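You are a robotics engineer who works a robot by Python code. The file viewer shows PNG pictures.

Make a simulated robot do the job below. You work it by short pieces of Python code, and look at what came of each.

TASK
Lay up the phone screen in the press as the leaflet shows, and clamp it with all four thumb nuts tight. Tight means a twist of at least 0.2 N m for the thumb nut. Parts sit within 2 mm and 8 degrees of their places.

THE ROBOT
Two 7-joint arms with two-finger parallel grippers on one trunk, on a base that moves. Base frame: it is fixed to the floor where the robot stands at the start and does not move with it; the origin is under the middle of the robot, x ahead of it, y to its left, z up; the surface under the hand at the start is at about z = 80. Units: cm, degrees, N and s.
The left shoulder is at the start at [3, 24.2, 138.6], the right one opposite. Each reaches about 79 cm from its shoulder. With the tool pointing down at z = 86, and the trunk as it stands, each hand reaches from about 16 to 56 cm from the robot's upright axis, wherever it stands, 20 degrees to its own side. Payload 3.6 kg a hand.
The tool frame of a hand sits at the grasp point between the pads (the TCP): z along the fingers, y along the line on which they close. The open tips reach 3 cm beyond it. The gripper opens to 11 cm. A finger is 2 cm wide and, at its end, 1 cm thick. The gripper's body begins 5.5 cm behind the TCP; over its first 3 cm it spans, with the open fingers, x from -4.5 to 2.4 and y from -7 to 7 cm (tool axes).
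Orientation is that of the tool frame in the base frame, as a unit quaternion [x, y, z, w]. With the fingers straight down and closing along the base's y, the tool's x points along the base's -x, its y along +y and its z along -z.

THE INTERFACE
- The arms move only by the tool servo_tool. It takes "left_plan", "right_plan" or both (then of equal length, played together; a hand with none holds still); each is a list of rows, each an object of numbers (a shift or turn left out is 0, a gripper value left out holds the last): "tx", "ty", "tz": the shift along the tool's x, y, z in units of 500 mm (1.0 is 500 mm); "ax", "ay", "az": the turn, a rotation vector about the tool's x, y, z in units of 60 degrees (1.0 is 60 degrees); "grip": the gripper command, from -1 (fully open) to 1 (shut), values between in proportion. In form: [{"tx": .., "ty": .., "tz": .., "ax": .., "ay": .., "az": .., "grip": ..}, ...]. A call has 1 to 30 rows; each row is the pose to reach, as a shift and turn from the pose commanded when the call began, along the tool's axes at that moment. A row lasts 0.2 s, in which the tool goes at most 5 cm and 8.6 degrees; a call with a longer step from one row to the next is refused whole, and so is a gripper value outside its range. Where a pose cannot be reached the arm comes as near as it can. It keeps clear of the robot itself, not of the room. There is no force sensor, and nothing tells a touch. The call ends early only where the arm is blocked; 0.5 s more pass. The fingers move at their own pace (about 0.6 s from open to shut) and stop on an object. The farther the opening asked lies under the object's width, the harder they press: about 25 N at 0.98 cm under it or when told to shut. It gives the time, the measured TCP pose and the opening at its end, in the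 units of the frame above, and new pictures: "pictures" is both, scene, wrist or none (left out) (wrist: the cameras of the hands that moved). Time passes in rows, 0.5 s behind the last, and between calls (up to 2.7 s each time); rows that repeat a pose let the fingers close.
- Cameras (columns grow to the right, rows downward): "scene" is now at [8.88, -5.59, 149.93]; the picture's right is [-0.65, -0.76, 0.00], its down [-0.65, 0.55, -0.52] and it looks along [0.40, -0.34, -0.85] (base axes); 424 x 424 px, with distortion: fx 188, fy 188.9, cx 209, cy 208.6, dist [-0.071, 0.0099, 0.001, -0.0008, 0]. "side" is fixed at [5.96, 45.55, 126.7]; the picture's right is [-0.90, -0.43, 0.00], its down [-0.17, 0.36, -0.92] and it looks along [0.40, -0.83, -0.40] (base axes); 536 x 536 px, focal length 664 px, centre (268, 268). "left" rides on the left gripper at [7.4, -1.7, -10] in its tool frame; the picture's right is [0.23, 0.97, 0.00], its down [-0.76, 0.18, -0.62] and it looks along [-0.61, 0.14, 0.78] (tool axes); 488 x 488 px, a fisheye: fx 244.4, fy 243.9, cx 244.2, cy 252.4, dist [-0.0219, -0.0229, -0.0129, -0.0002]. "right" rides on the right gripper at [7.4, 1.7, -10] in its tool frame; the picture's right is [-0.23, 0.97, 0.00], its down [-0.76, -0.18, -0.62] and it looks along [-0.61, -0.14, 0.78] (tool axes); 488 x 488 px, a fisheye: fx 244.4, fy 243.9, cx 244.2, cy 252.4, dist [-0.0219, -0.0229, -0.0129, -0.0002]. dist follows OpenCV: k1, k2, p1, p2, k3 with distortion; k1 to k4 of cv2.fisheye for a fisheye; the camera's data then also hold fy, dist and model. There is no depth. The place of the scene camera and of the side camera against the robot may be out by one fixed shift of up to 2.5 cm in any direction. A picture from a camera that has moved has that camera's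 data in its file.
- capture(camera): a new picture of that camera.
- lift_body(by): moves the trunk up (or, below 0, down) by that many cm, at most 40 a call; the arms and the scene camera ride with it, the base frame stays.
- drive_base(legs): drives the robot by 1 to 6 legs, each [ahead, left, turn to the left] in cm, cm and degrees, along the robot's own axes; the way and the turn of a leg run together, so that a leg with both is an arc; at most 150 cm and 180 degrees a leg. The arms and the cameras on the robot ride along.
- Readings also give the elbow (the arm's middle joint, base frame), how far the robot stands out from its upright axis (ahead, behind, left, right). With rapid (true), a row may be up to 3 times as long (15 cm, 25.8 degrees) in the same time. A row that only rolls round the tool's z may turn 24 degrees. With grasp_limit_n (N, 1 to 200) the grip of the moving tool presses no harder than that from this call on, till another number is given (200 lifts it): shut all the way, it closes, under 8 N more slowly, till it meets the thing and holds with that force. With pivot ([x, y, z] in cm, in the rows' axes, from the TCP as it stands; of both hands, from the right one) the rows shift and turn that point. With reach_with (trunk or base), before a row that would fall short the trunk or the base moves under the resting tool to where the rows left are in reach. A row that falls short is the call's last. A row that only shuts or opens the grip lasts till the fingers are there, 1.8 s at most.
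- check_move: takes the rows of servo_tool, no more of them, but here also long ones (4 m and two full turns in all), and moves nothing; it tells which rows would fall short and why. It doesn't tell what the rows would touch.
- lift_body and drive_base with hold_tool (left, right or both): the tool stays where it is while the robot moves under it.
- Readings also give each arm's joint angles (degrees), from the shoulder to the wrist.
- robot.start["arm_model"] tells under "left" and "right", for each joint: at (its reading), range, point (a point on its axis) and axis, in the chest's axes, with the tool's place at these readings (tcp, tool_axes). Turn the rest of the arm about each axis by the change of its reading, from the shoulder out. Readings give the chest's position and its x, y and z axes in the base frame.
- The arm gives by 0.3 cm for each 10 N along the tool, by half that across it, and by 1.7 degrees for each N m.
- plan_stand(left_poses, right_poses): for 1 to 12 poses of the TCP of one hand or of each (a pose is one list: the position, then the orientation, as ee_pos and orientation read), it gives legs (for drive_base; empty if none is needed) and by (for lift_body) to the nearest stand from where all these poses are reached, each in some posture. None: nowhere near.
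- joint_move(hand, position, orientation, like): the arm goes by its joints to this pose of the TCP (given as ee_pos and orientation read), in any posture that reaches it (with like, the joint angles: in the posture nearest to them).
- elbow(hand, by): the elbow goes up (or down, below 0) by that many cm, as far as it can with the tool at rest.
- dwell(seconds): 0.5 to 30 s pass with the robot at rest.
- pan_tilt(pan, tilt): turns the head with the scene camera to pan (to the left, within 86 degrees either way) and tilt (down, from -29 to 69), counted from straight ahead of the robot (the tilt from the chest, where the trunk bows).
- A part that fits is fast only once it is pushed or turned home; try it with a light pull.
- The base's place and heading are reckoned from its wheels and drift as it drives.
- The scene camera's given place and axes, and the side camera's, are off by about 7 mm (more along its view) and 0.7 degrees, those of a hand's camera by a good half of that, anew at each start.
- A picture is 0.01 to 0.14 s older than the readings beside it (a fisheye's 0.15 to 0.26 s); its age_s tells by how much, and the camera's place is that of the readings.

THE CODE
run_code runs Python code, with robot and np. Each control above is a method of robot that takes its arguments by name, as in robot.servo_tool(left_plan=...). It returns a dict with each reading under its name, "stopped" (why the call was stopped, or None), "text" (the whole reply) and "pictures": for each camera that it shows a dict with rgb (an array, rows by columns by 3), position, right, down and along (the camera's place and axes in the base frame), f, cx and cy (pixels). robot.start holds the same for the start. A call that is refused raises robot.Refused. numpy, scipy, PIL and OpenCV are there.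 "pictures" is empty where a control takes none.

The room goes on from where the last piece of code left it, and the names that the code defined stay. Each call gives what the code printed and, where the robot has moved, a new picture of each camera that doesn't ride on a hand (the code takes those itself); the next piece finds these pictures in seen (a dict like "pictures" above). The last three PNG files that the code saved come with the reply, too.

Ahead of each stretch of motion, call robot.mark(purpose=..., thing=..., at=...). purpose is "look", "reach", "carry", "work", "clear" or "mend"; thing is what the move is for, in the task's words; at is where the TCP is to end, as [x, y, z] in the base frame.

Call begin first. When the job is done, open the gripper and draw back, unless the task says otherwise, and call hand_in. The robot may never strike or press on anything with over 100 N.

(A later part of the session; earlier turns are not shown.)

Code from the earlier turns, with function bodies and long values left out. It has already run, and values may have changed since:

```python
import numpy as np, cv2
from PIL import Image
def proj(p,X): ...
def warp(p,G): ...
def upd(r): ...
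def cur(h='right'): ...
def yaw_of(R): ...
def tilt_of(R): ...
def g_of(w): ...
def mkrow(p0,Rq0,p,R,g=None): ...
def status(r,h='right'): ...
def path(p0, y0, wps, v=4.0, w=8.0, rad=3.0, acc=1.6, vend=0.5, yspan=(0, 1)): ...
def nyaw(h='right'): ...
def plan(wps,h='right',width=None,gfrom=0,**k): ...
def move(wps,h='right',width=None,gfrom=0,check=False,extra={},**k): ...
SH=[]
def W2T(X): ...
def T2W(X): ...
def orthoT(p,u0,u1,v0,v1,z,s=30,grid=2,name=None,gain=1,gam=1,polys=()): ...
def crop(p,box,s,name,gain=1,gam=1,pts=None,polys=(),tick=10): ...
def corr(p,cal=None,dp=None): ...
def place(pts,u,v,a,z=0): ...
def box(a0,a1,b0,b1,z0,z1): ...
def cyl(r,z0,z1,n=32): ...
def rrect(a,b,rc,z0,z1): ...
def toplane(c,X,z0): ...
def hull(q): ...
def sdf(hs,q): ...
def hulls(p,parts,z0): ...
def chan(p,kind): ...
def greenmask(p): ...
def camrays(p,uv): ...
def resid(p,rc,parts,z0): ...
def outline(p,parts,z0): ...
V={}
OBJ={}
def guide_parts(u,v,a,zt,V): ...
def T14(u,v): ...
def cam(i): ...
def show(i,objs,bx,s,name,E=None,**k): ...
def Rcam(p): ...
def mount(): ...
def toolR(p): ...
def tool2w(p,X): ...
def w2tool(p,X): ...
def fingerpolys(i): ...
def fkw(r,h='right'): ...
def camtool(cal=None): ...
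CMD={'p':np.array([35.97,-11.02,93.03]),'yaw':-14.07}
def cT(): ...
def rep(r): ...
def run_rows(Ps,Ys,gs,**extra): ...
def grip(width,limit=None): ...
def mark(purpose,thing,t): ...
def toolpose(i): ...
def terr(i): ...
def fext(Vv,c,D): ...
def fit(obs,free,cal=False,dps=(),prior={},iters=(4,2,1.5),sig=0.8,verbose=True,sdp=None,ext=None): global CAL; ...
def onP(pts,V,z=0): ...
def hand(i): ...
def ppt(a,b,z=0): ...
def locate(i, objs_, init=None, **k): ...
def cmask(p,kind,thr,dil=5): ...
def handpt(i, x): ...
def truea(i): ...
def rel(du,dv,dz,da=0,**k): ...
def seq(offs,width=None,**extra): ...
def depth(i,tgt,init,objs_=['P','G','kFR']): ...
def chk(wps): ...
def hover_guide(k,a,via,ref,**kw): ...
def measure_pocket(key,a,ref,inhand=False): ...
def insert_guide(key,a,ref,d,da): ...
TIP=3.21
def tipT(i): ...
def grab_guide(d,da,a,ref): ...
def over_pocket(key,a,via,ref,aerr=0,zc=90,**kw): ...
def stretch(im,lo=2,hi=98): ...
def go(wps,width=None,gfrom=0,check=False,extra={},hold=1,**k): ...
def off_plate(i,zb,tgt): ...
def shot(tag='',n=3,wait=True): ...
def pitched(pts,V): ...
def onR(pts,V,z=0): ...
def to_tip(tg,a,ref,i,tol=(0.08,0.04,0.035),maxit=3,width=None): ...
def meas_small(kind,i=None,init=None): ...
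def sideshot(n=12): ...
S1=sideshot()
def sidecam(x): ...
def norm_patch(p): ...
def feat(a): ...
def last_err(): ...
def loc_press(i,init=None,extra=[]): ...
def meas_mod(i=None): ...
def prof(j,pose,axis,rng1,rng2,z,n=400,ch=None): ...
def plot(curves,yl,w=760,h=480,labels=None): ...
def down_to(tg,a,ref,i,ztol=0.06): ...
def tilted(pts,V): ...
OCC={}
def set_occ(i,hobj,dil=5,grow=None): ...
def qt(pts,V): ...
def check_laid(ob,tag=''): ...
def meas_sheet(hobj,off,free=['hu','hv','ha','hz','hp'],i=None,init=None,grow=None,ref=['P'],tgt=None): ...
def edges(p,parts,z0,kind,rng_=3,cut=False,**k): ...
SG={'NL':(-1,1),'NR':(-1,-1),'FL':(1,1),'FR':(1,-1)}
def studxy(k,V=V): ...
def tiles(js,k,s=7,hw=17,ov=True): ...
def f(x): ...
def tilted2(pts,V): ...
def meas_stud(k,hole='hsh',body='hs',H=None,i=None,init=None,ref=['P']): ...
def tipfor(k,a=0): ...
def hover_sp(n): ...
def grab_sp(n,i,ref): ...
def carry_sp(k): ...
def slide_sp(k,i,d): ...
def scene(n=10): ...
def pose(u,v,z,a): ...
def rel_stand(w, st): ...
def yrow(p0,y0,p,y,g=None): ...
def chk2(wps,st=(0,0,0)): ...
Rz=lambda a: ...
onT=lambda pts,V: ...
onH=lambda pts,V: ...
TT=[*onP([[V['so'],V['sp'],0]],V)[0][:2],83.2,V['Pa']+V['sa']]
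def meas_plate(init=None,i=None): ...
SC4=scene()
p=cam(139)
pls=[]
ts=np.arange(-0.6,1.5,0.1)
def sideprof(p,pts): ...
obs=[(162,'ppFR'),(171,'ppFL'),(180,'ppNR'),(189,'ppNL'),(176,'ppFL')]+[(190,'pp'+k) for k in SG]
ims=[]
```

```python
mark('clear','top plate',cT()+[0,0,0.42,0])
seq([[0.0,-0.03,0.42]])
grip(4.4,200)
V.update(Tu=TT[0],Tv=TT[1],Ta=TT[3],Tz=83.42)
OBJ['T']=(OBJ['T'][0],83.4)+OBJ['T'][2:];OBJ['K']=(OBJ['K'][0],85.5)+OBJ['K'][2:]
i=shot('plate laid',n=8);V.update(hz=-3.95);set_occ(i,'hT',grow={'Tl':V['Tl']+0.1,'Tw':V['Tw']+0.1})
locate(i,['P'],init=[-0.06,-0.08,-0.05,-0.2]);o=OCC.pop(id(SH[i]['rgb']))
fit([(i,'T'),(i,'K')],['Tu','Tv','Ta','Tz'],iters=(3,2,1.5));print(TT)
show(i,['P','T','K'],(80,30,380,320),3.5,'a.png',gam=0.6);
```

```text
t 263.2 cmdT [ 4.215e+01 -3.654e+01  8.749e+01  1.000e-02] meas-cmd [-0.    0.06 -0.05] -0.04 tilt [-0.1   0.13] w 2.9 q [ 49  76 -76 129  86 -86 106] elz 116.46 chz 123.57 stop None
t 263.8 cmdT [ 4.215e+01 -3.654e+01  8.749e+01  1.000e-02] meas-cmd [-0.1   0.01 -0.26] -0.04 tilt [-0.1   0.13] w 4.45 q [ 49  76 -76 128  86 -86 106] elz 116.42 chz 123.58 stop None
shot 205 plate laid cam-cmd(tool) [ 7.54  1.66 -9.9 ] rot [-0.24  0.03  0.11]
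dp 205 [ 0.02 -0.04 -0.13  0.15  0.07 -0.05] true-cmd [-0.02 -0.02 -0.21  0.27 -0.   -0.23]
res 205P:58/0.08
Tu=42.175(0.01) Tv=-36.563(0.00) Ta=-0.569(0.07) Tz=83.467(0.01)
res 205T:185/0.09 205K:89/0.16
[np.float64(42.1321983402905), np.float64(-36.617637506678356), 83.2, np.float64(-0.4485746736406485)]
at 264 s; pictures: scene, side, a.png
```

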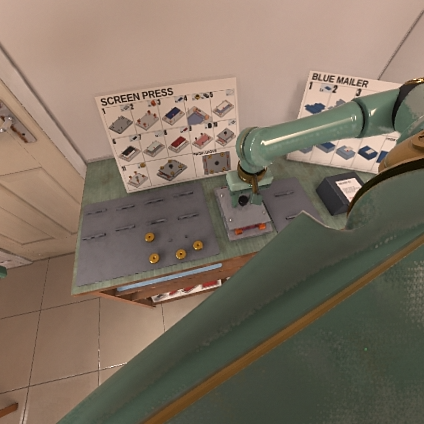

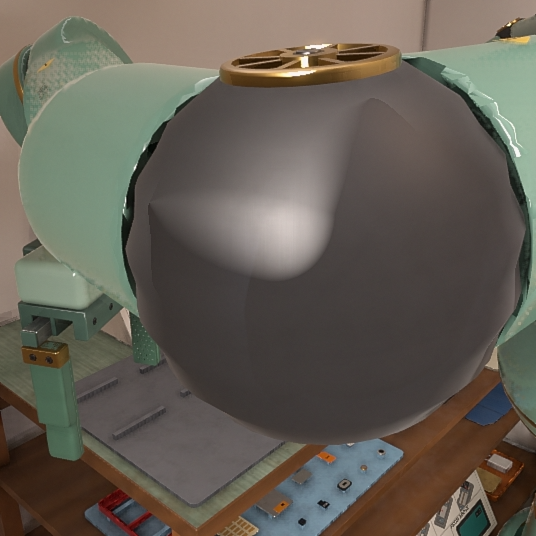

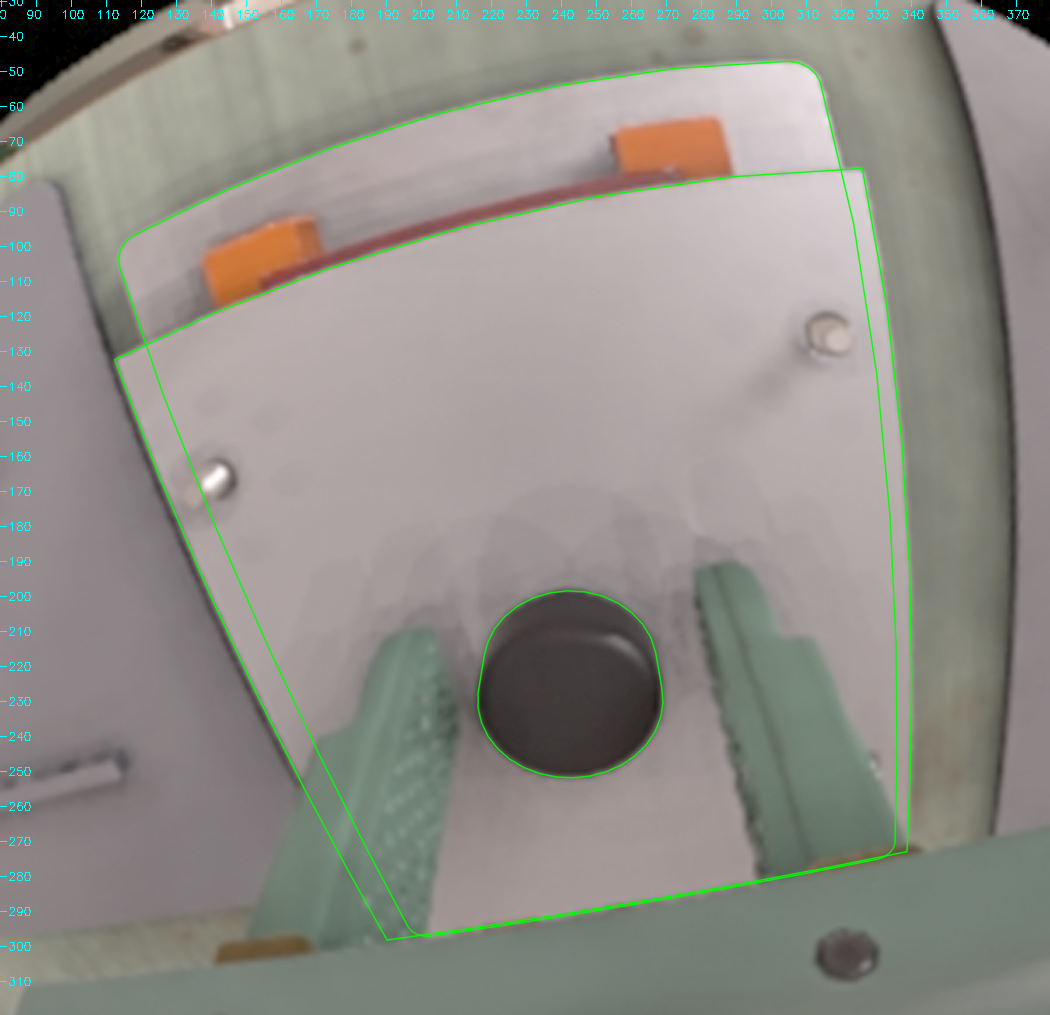

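```python
ims=[]
for j,n in [(163,1),(163,2),(173,1),(182,1),(181,0),(118,0),(26,3),(164,3)]:
    x,y=np.round(proj(cam(j),T2W(np.array([V['n%du'%n],V['n%dv'%n],81.0])))).astype(int);x=np.clip(x,32,455);y=np.clip(y,32,455);bx=(x-32,y-32,x+32,y+32)
    pl=[proj(cam(j),T2W(place(cyl(1.36,z,z)[:32],V['n%du'%n],V['n%dv'%n],0))) for z in (81.45,80.17)]
    ims.append(crop(SH[j],bx,6,None,gam=0.6,tick=0,polys=pl if len(ims)%2 else []))
Image.fromarray(np.vstack([np.hstack(ims[:4]),np.hstack(ims[4:])])).save('a.png')
crop(S1,(250,325,400,405),9,'b.png',gam=0.7)
ims=[orthoT(cam(j),V['n%du'%n]-2,V['n%du'%n]+2,V['n%dv'%n]-2,V['n%dv'%n]+2,81.45,s=90,grid=0) for j,n in [(118,0),(163,1),(26,2),(26,3)]]
Image.fromarray(np.hstack(ims)).save('c.png')
```

```text
at 264 s; pictures: a.png, b.png, c.png
```

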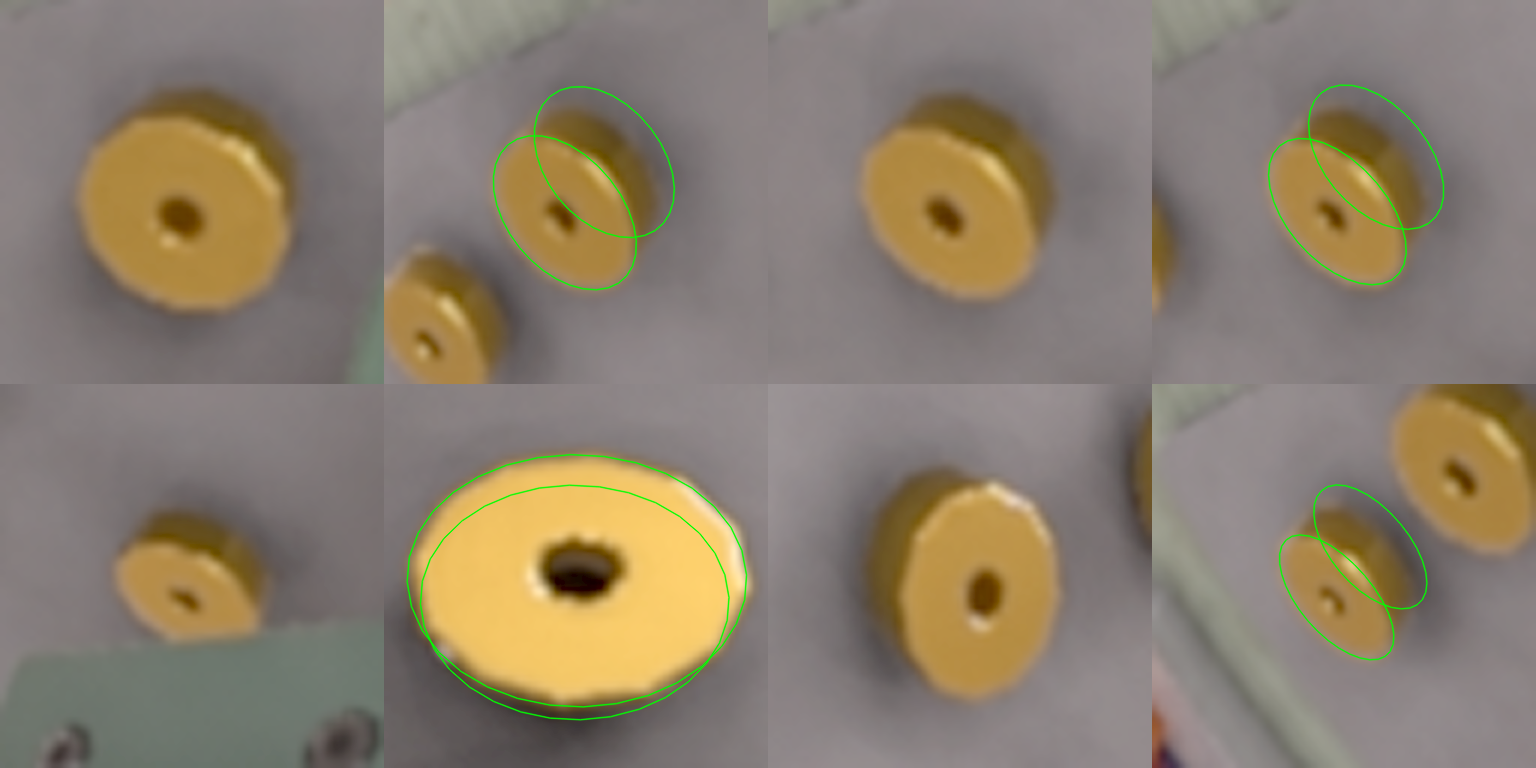

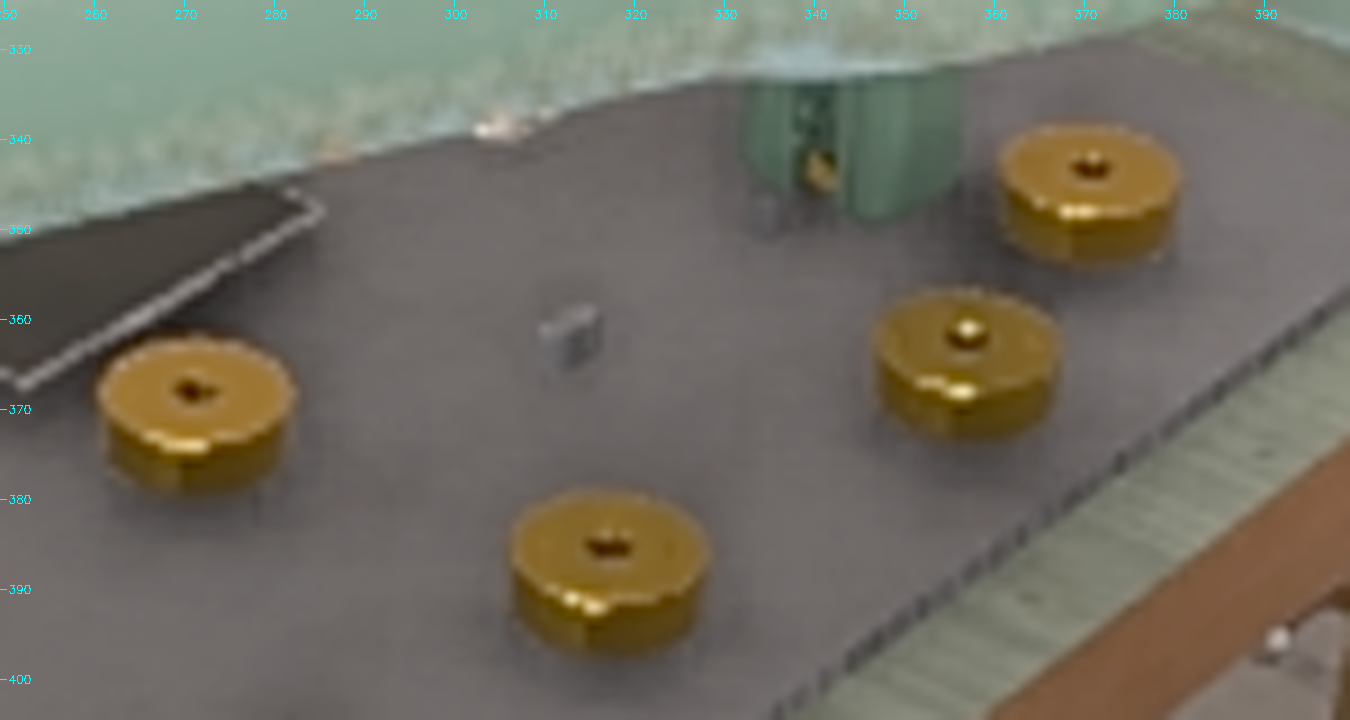

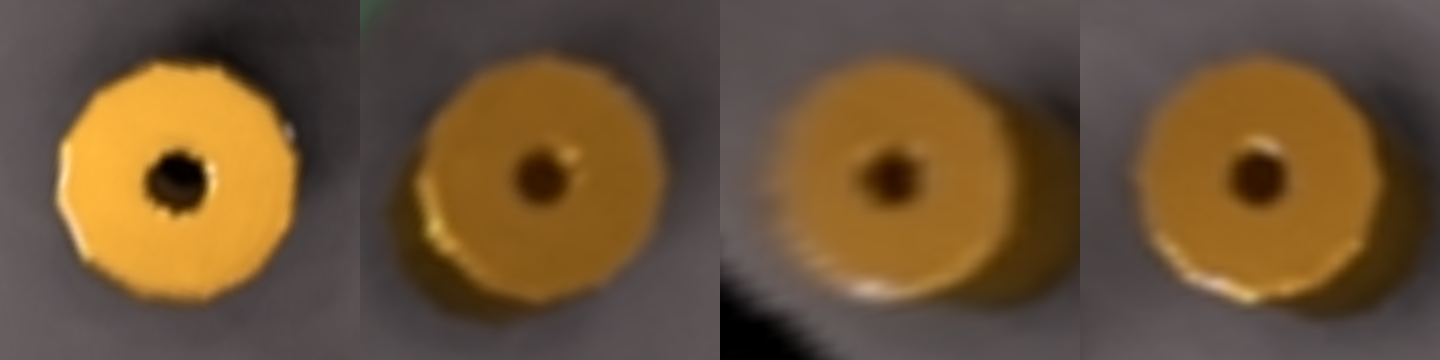

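```python
V.update(NR_=1.37,NH=0.82,nz=81.45)
def prism(V): return cyl(V['NR_'],-V['NH'],0,12)@Rz(15).as_matrix().T   # flats face the axes at turn 0
for n in range(4):
    V['n%da'%n]=0.
    OBJ['N%d'%n]=(lambda V,n=n:[place(prism(V),V['n%du'%n],V['n%dv'%n],V['n%da'%n],V['nz'])],81,'yellow',{'step':1.0})
VIEWS={0:[117,118,181,21,27],1:[163,164,172,173,181],2:[163,26,23,172],3:[26,23,197,185]}
def phase(obs,key,free):
    best=[];k0={k:V[k] for k in free}
    for a in (-10,0,10):
        V.update(k0);V[key]=a;E=fit(obs,free+[key],iters=(2.5,1.5),verbose=False)
        r=np.concatenate([resid(cam(e[0]),e[2],OBJ[e[1]][0](V),e[4]) for e in E]);best.append((np.mean(np.minimum(r*r,0.5)),{k:V[k] for k in free+[key]}))
    b=min(best,key=lambda x:x[0]);V.update(b[1]);V[key]=(V[key]+15)%30-15
    return [(round(c,3),round((d[key]+15)%30-15,1)) for c,d in best]
for n in range(4):
    print(n,phase([(j,'N%d'%n) for j in VIEWS[n]],'n%da'%n,['n%du'%n,'n%dv'%n]))
fit([(j,'N%d'%n) for n in range(4) for j in VIEWS[n]],['NR_','NH','nz']+['n%d%s'%(n,c) for n in range(4) for c in 'uva'],iters=(2,1.5))
```

```text
0 [(np.float64(0.186), np.float64(-5.9)), (np.float64(0.182), np.float64(-2.1)), (np.float64(0.221), np.float64(8.3))]
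1 [(np.float64(0.135), np.float64(-12.4)), (np.float64(0.147), np.float64(1.2)), (np.float64(0.139), np.float64(12.2))]
2 [(np.float64(0.207), np.float64(-12.7)), (np.float64(0.224), np.float64(-3.6)), (np.float64(0.198), np.float64(12.6))]
3 [(np.float64(0.15), np.float64(-11.3)), (np.float64(0.158), np.float64(1.1)), (np.float64(0.154), np.float64(9.2))]
NR_=1.315(0.00) NH=0.875(0.01) nz=81.527(0.01) n0u=39.172(0.00) n0v=-6.774(0.00) n0a=-4.017(1.05) n1u=32.506(0.01) n1v=-7.518(0.01) n1a=-12.600(1.29) n2u=31.894(0.01) n2v=-15.013(0.01) n2a=15.204(2.26) n3u=33.275(0.01) n3v=-20.222(0.01) n3a=-15.901(2.01)
res 117N0:127/0.23 118N0:138/0.31 181N0:58/0.23 21N0:83/0.20 27N0:81/0.17 163N1:92/0.17 164N1:102/0.17 172N1:88/0.12 173N1:96/0.14 181N1:83/0.13 163N2:85/0.17 26N2:40/0.25 23N2:59/0.28 172N2:75/0.14 26N3:96/0.21 23N3:83/0.20 197N3:10/0.48 185N3:56/0.46
at 264 s; pictures: none, as the robot has not moved
```

```python
def run_rows(Ps,Ys,gs,**extra):
    n=len(Ps);nc=int(np.ceil(n/30));bd=np.linspace(0,n,nc+1).astype(int)
    for a,b in zip(bd[:-1],bd[1:]):
        r=upd(robot.servo_tool(right_plan=[yrow(CMD['p'],CMD['yaw'],Ps[i],Ys[i],gs[i]) for i in range(a,b)],**extra))
        CMD['p']=np.array(Ps[b-1],float);CMD['yaw']=float(Ys[b-1])
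        if r['stopped'] or 'short' in r['text']: print(r['text']);rep(r);raise RuntimeError('stopped')
    rep(r);return r
c=cT();u,v=V['n3u'],V['n3v']
W=[[c[0],c[1],91.6,0],[u+0.8,v-1.5,90.3,0],[u+0.08,v+0.05,85.7,134]]
print(chk2([[c[0],c[1],91,10],[u,v,90,100],[u,v,83.8,134],[u,v,90,160],[37.67,-31.24,90,280],[37.67,-31.24,87,280]]))
mark('reach','thumb nut',[u,v,83.9])
go(W,width=4.1,hold=0,w=8.3,yspan=(0.08,0.93))
i=shot('n3 hover',n=6)
locate(i,['N3','N2','N1','T','K'],init=[-0.08,-0.05,-0.15,0]);print(np.round(tipT(i),2),truea(i))
show(i,['N0','N1','N2','N3','T','K','P'],(20,10,470,340),2.8,'a.png',gam=0.7);
```

```text
every row is in reach
t 268.5 cmdT [ 33.36 -20.17  85.7  134.  ] meas-cmd [-0.04 -0.06 -0.11] 0.11 tilt [-0.1   0.06] w 4.11 q [  52   42  -83  127   86 -111   10] elz 106.04 chz 123.58 stop None
shot 207 n3 hover cam-cmd(tool) [ 7.16  1.73 -9.95] rot [-0.23 -0.19  0.08]
dp 207 [-0.11 -0.03  0.06  0.17 -0.32 -0.1 ] true-cmd [ 0.1  -0.02 -0.18 -0.12  0.24 -0.02]
res 207N3:75/0.24 207N2:93/0.80 207T:38/0.11
[ 33.46 -20.19  82.31] 133.98053894227684
at 269 s; pictures: scene, side, a.png
```

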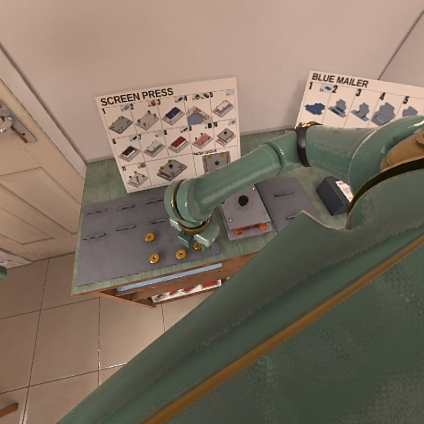

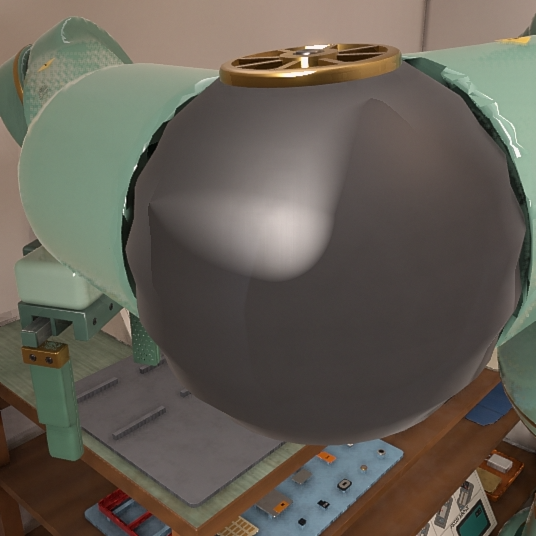

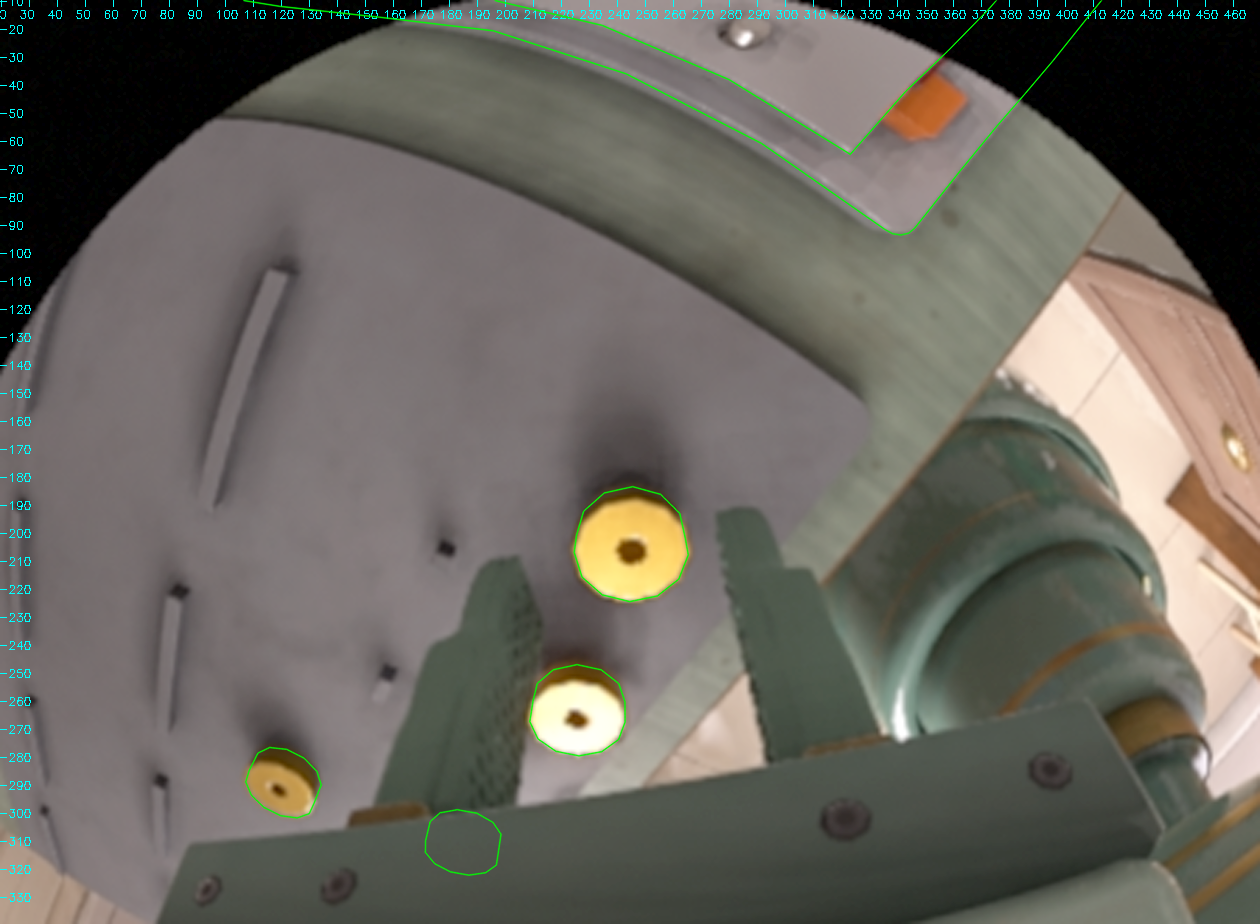

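```python
V['Nhr']=0.31
for n in range(4):
    OBJ['Nh%d'%n]=(lambda V,n=n:[place(cyl(V['Nhr'],0,0),V['n%du'%n],V['n%dv'%n],0,V['nz'])],81.5,'dark',{'step':1.0,'thr':0.01})
REF=['N3','Nh3','Nh2','Nh0','N0','T','P']
locate(i,REF,init=[0.1,0,-0.18,0]);print(np.round(tipT(i),2),truea(i))
d=np.array([V['n3u'],V['n3v'],80.55])-tipT(i);print(d)
rel(d[0],d[1],d[2],0,hold=0)
i=shot('n3 down',n=6);locate(i,REF,init=last_err());t=tipT(i);print(np.round(t,2),truea(i))
print('in hand',place([[V['n3u']-t[0],V['n3v']-t[1],V['nz']-t[2]-TIP]],0,0,-truea(i)))
show(i,['N3','Nh3','Nh2'],(170,150,320,300),7,'a.png',gam=0.7);
```

```text
dp 207 [-0.03 -0.08  0.17  0.17 -0.32 -0.07] true-cmd [ 0.09 -0.01 -0.15 -0.03  0.21  0.08]
res 207N3:81/0.32 207Nh3:30/0.46 207Nh2:25/0.17 207Nh0:20/0.22 207N0:70/0.19 207T:39/0.12 207P:47/0.08
[ 33.45 -20.19  82.34] 134.08257600384778
[-0.17323423 -0.03553055 -1.78981967]
t 269.8 cmdT [ 33.18 -20.21  83.91 134.  ] meas-cmd [-0.12  0.14 -0.06] 0.01 tilt [-0.1   0.06] w 4.11 q [  50   41  -84  125   83 -108    8] elz 105.15 chz 123.58 stop None
shot 208 n3 down cam-cmd(tool) [  7.3    1.62 -10.02] rot [-0.19 -0.24  0.05]
dp 208 [-0.02 -0.04  0.12  0.02 -0.2  -0.17] true-cmd [ 0.08  0.04 -0.18  0.03  0.26  0.07]
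res 208N3:105/0.32 208Nh3:33/0.60 208Nh2:27/0.23 208Nh0:20/0.39 208N0:57/0.22 208T:29/0.22 208P:43/0.08
[ 33.26 -20.16  80.52] 134.06730026011877
in hand [[-0.05141038  0.03228432 -2.20558439]]
at 270 s; pictures: scene, side, a.png
```

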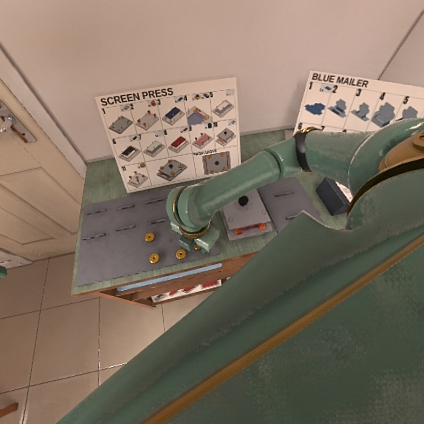

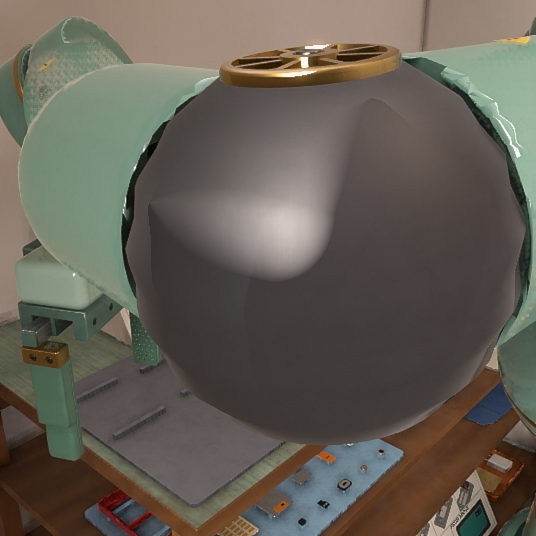

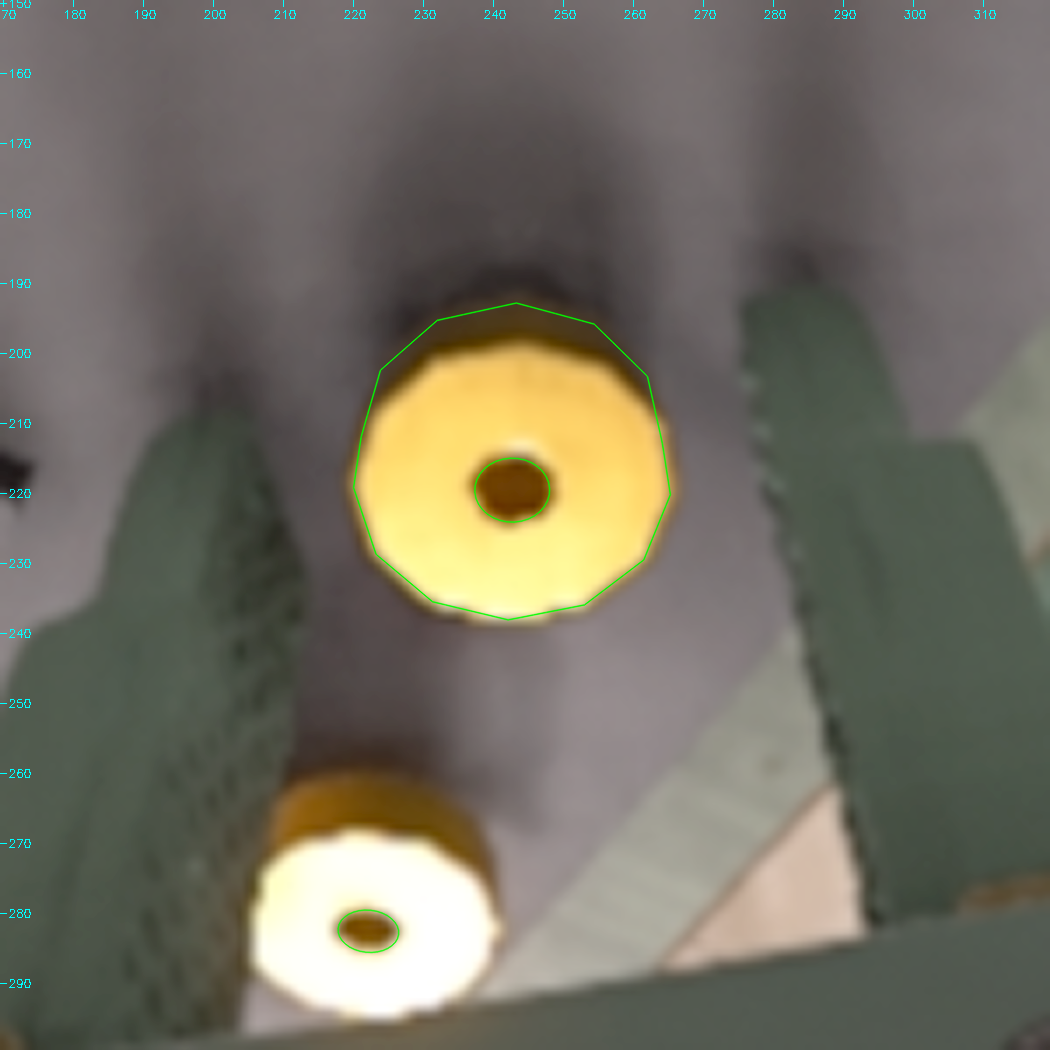

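```python
OBJ['hn']=(lambda V:[place(prism(V),V['hu'],V['hv'],V['ha'],V['hz'])],-2.6,'yellow',{'step':1.0,'usegm':False})
OBJ['hnt']=(lambda V:[place(prism(V)[12:]*[V['ks_'],V['ks_'],1],V['hu'],V['hv'],V['ha'],V['hz'])],-2.2,'bright',{'step':1.0,'usegm':False,'thr':0.02})
OBJ['hnh']=(lambda V:[place(cyl(V['Nhr'],0,0),V['hu'],V['hv'],0,V['hz'])],-2.2,'dark',{'step':1.0,'thr':0.01,'usegm':False})
V.update(hu=-0.05,hv=0.03,ha=0,hz=-2.21,ks_=1.0);h=hand(i)
fit([(h,'hnt'),(h,'hnh')],['hu','hv','ha','ks_','Nhr'],iters=(2,1.5))
r=grip(0,200)
i=shot('n3 gripped',n=6);h=hand(i)
fit([(h,'hnt'),(h,'hnh')],['hu','hv','ha'],iters=(2,1.5))
show(h,['hnt','hnh'],(190,170,300,270),9,'a.png',gam=0.7);
```

```text
hu=-0.055(0.01) hv=0.045(0.01) ha=-1.074(1.77) ks_=1.008(0.00) Nhr=0.342(0.01)
res 209hnt:120/0.24 209hnh:37/0.17
t 270.9 cmdT [ 33.18 -20.21  83.91 134.  ] meas-cmd [ 0.04  0.12 -0.03] -0.15 tilt [-0.16 -0.04] w 2.51 q [  50   41  -84  125   83 -108    8] elz 105.25 chz 123.58 stop None
shot 210 n3 gripped cam-cmd(tool) [  7.32   1.68 -10.  ] rot [-0.21 -0.15  0.12]
hu=-0.070(0.01) hv=0.007(0.01) ha=-1.165(1.88)
res 211hnt:120/0.32 211hnh:37/0.16
at 271 s; pictures: scene, side, a.png
```

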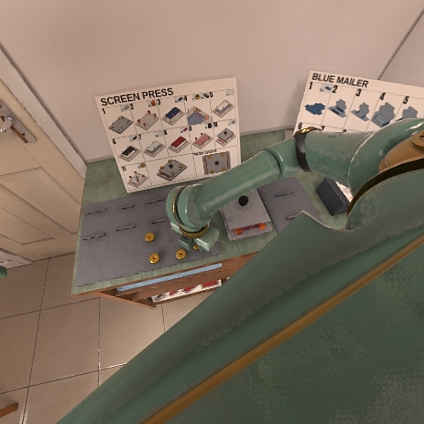

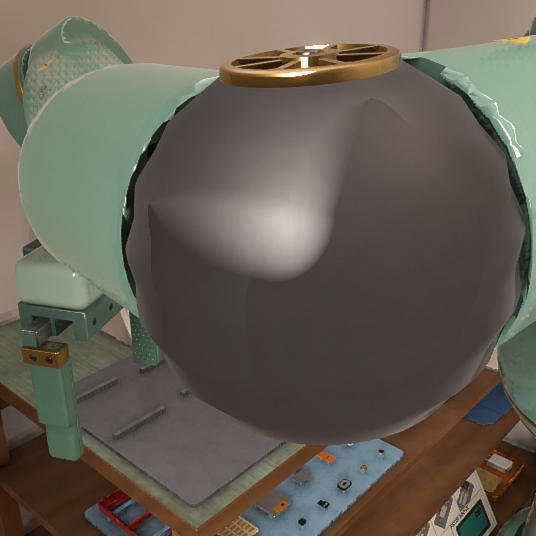

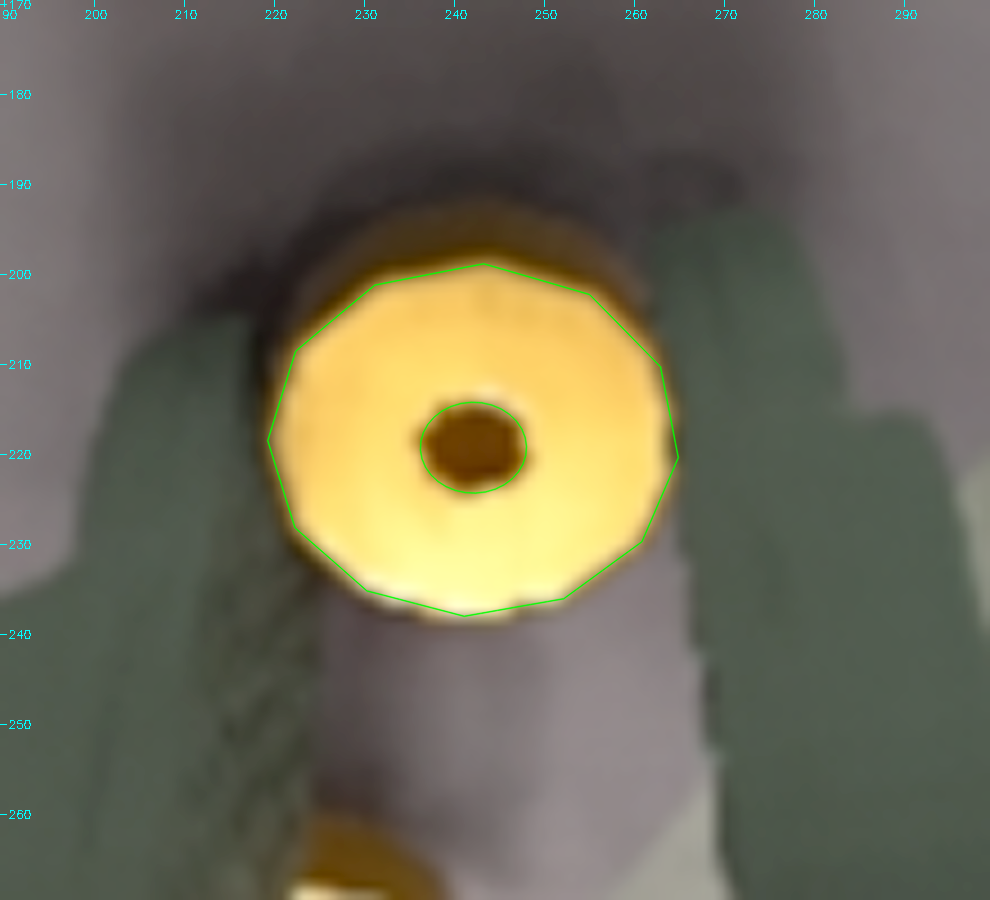

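```python
NHT=1.33
def meas_nut(k,i=None,init=None,free=['hu','hv','ha'],ref=['T','K','P'],pic=True,objs=('hn','hnh')):
    e=last_err() if init is None else init
    if i is None:i=shot('nut '+k,n=6)
    h=hand(i);fit([(h,o) for o in objs],free,iters=(2,1.5));set_occ(i,'hn',dil=7)
    locate(i,ref,init=e)
    b=handpt(i,[V['hu'],V['hv'],V['hz']-NHT]);d=studxy(k)-b[:2]
    print('d',np.round(d,3),'bottom z',round(b[2],2),'tip',np.round(tipT(i),2),'a',round(truea(i),2))
    if pic:
        pl=outline(cam(i),place(cyl(0.2,V['sT'],V['sT']),*studxy(k),0)[None],84.3)+outline(cam(h),OBJ['hn'][0](V),-2.6)
        a=crop(SH[i],(200,170,285,260),8,None,gam=0.7,polys=pl);b_=crop(SH[i],(200,170,285,260),8,None,gam=0.7,tick=0)
        Image.fromarray(np.hstack([a,b_])).save('b.png')
        show(i,ref,(20,10,470,340),2.2,'a.png',gam=0.7)
    return i,d
A0=275;k='NL'
t=tipfor(k,A0)+[-0.03,0.05];c=cT();zh=V['sT']+0.3-(V['hz']-NHT)+0.15
mark('carry','thumb nut',[t[0],t[1],87.2])
go([[c[0],c[1],89.3,0],[t[0],t[1],zh+2.2,0],[t[0],t[1],zh,A0]],hold=0,w=8.3,yspan=(0.06,0.93))
i,d=meas_nut(k,init=[0.03,-0.05,-0.15,0])
```

```text
t 275.6 cmdT [ 37.64 -31.26  88.33 275.  ] meas-cmd [-0.15  0.04 -0.03] -0.11 tilt [0. 0.] w 2.48 q [  50   66  -77  135   86  -98 -150] elz 112.92 chz 123.58 stop None
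shot 212 nut NL cam-cmd(tool) [  7.52   1.67 -10.02] rot [-0.03 -0.08  0.13]
hu=-0.102(0.01) hv=0.030(0.01) ha=-1.820(1.85)
res 213hn:113/0.14 213hnh:22/0.51
dp 212 [-0.14  0.12 -0.19  0.1  -0.3  -0.17] true-cmd [ 0.   -0.19 -0.19 -0.24  0.04 -0.32]
res 212T:102/0.19 212K:9/0.95 212P:94/0.45
d [0.004 0.107] bottom z 84.6 tip [ 37.65 -31.45  84.93] a 274.68
at 276 s; pictures: scene, side, b.png, a.png
```

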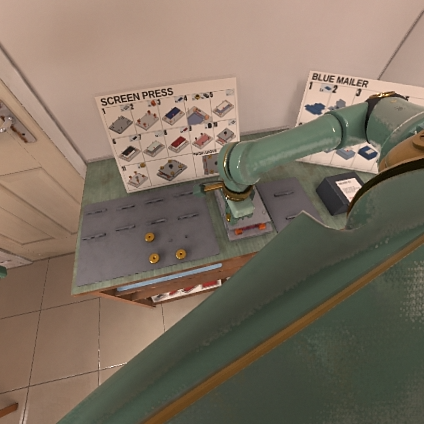

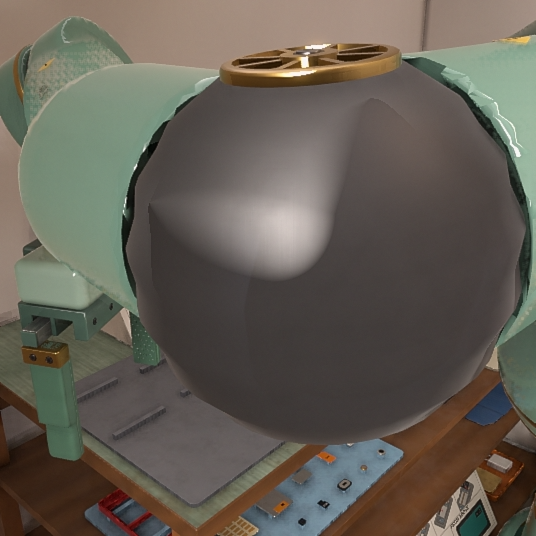

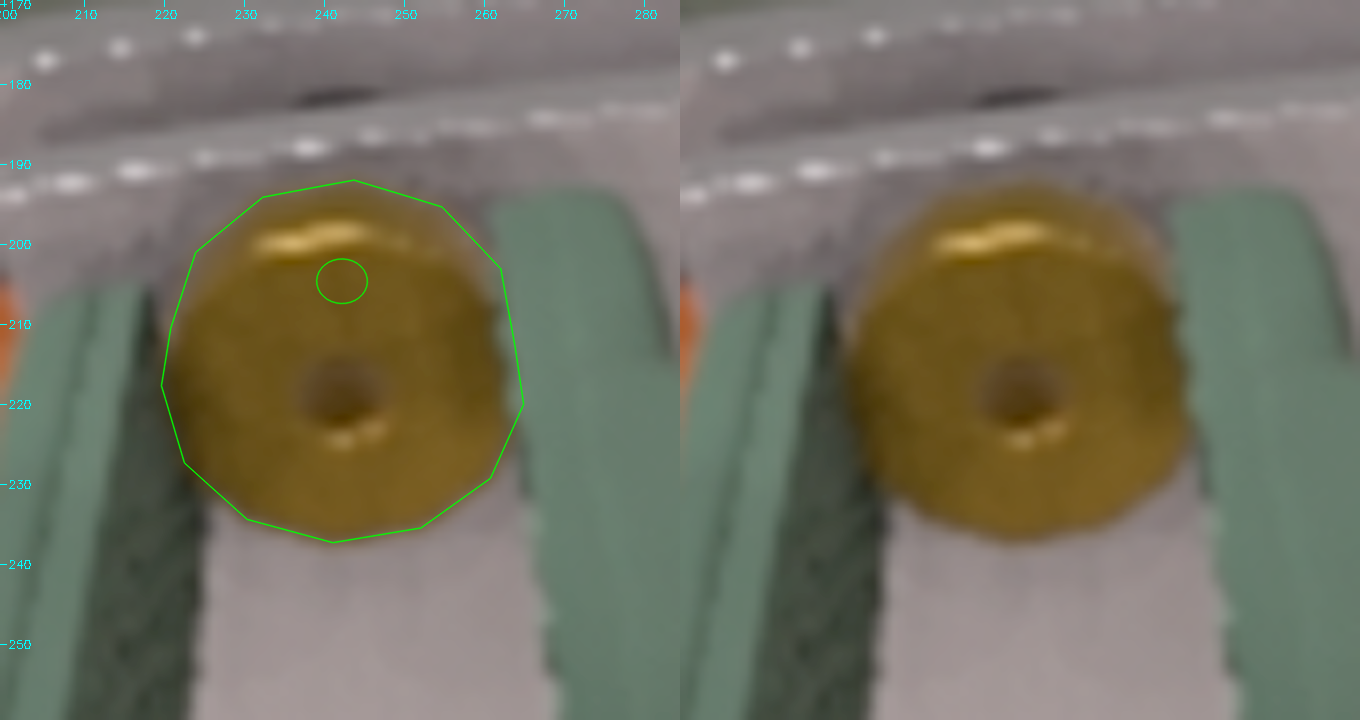

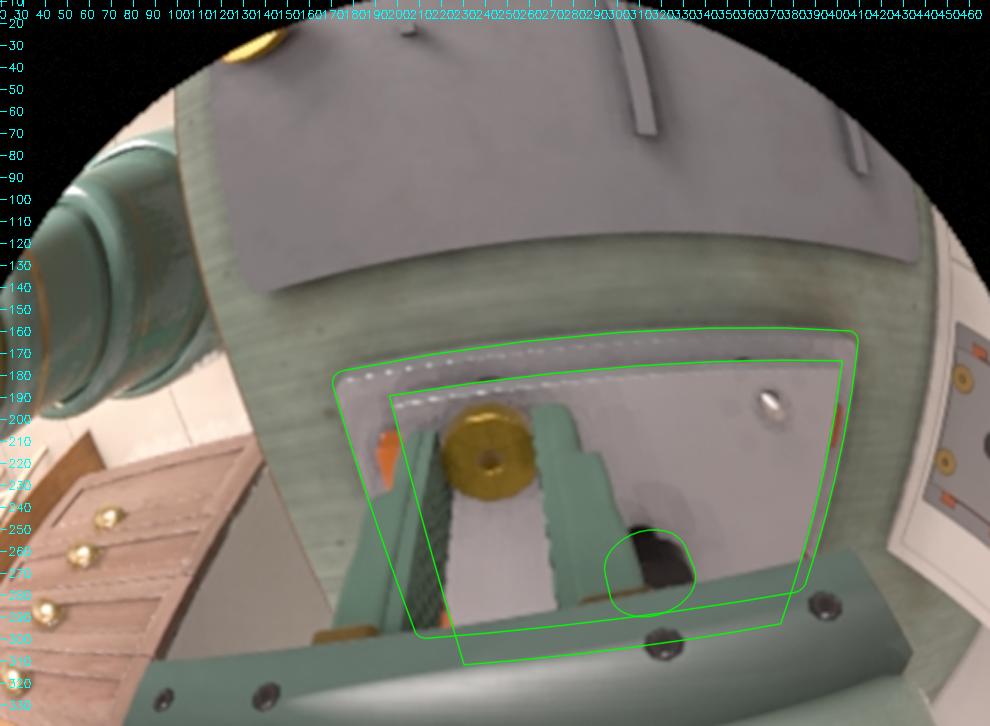

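```python
OBJ['T3']=(lambda V:[onT(box(-V['Tl'],V['Tl'],-V['Tw'],V['Tw'],-0.6,0),V)],83.2,'bright',{'step':3,'thr':0.008,'cut':True})
OBJ['P3']=(lambda V:[onP(rrect(V['Pl'],V['Pw'],0.5,-1.25,0),V)],80.8,'red',{'step':3,'thr':0.003,'cut':True})
locate(i,['T3','P3','K'],init=[0.0,0.1,-0.15,0])
p=cam(i);pl=[l for o in ['T','T3','P','P3','K','tFL'] for l in outline(p,OBJ[o][0](V),OBJ[o][1])]
Image.fromarray(np.vstack([crop(p,(160,140,420,260),5.5,None,gam=0.9),crop(p,(160,140,420,260),5.5,None,gam=0.9,polys=pl)])).save('a.png')
```

```text
dp 212 [ 0.05  0.06 -0.16  0.17 -0.07 -0.17] true-cmd [ 0.01  0.07 -0.18 -0.04  0.03 -0.28]
res 212T3:106/0.10 212P3:49/0.37 212K:16/0.17
at 276 s; pictures: a.png
```

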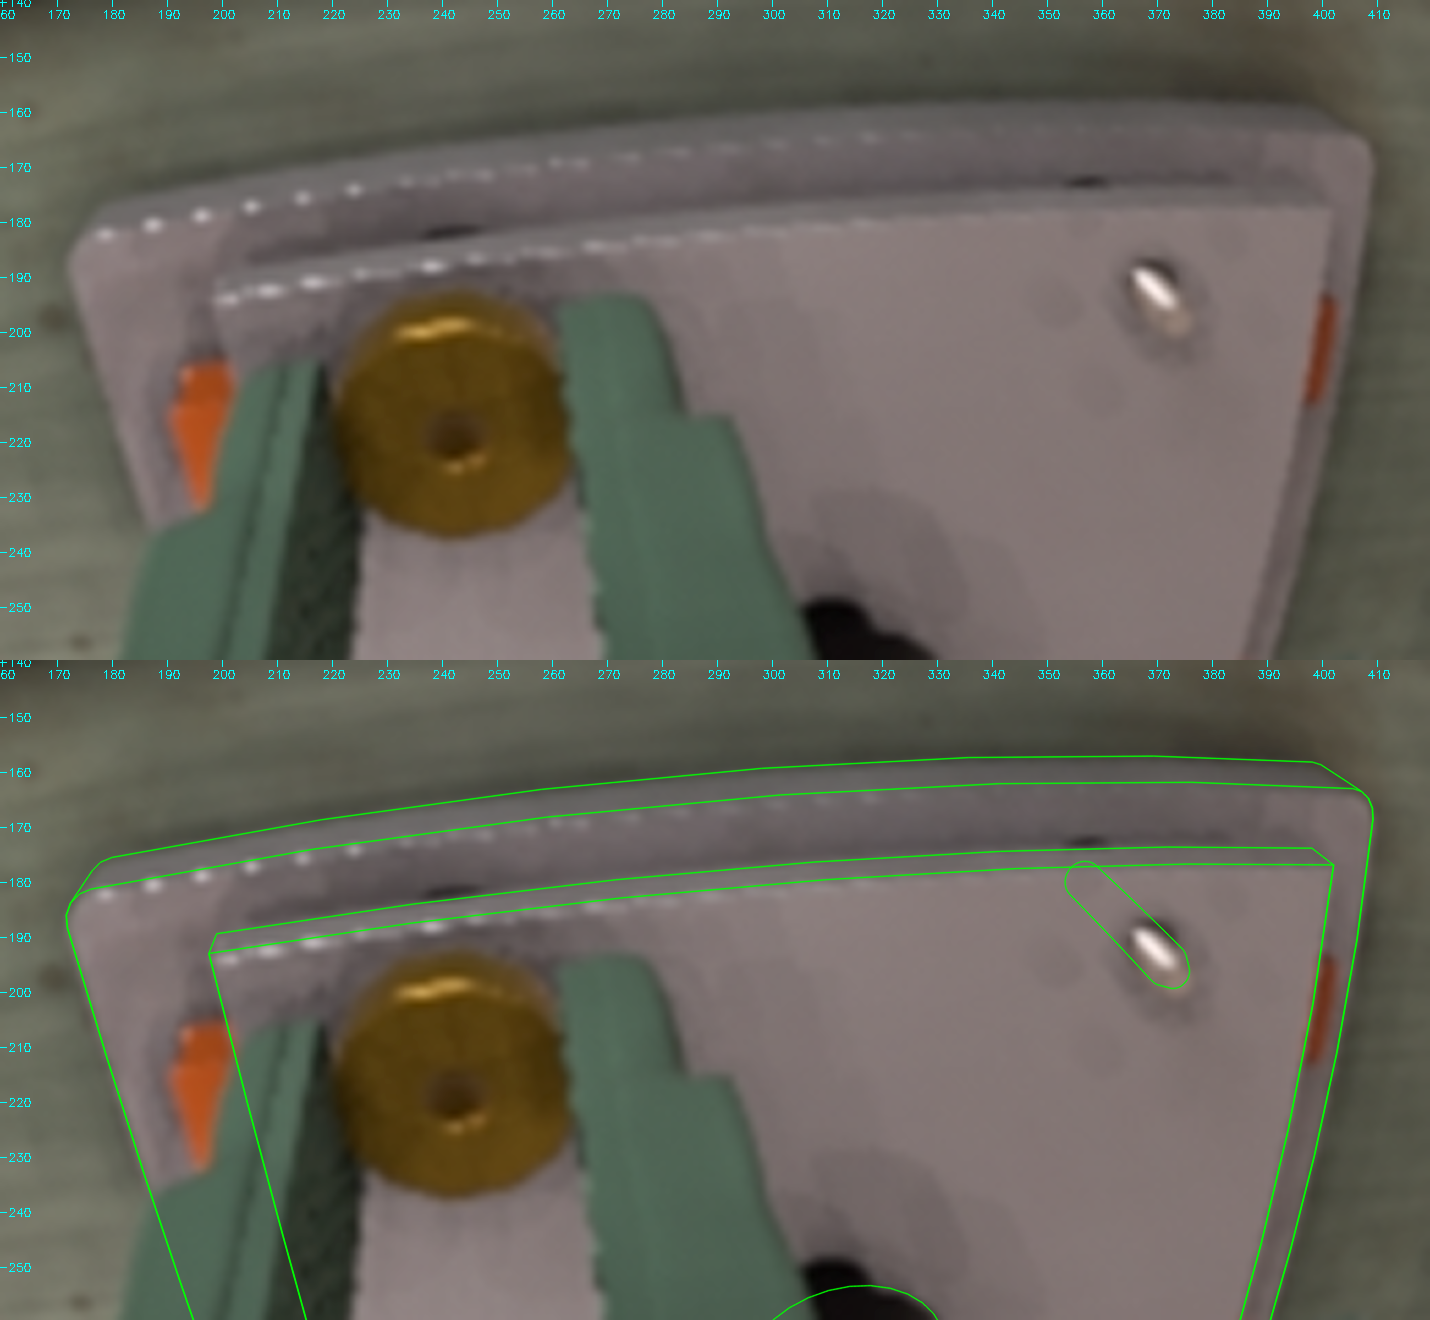

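```python
V.update(Ma=-0.4,Mz=80.15,M0=30.1,M1=55.9,M2=-24.85,M3=15,Ya=-0.4,Y0=29.3,Y1=50.5,Y2=-61.1,Y3=-45.0)
def matp(V,s):
    u0,u1,v0,v1=[V[s+str(j)] for j in range(4)]
    return [place(rrect((u1-u0)/2,(v1-v0)/2,0.7,-0.1,0),(u0+u1)/2,(v0+v1)/2,V[s+'a'],V['Mz'])]
OBJ['M']=(lambda V:matp(V,'M'),80.1,'notgreen',{'step':4,'thr':0.002,'cut':True})
OBJ['Y']=(lambda V:matp(V,'Y'),80.1,'notgreen',{'step':4,'thr':0.002,'cut':True})
JM=[6,20,26,94,152,163,181,185,190,207,127,138];JY=[6,29,139,158,176,190,127,138]
try:
    fit([(j,'M') for j in JM]+[(j,'Y') for j in JY],['Ma','M0','M1','M2','M3','Ya','Y0','Y1','Y2','Y3','Mz'],iters=(8,4,2))
except Exception as e: print(e)
Image.fromarray(np.hstack([show(j,['M','Y'],(0,0,488,330),1.5,None,gam=0.8,tick=0) for j in (6,212)])).save('a.png')
```

```text
Ma=-0.350(0.02) M0=29.772(0.01) M1=57.015(0.01) M2=-24.848(0.02) M3=15.052(0.02) Ya=-0.388(0.04) Y0=29.018(0.01) Y1=50.685(0.01) Y2=-61.259(0.01) Y3=-45.043(0.01) Mz=80.074(0.01)
res 6M:66/0.31 20M:57/0.32 26M:21/0.52 94M:4/0.68 152M:115/0.24 163M:132/0.26 181M:111/0.25 185M:23/0.59 190M:35/0.36 207M:84/0.34 127M:5/0.89 138M:4/1.41 6Y:99/0.34 29Y:117/0.29 139Y:160/0.32 158Y:124/0.29 176Y:121/0.37 190Y:151/0.29 127Y:90/0.40 138Y:90/0.35
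at 276 s; pictures: a.png
```

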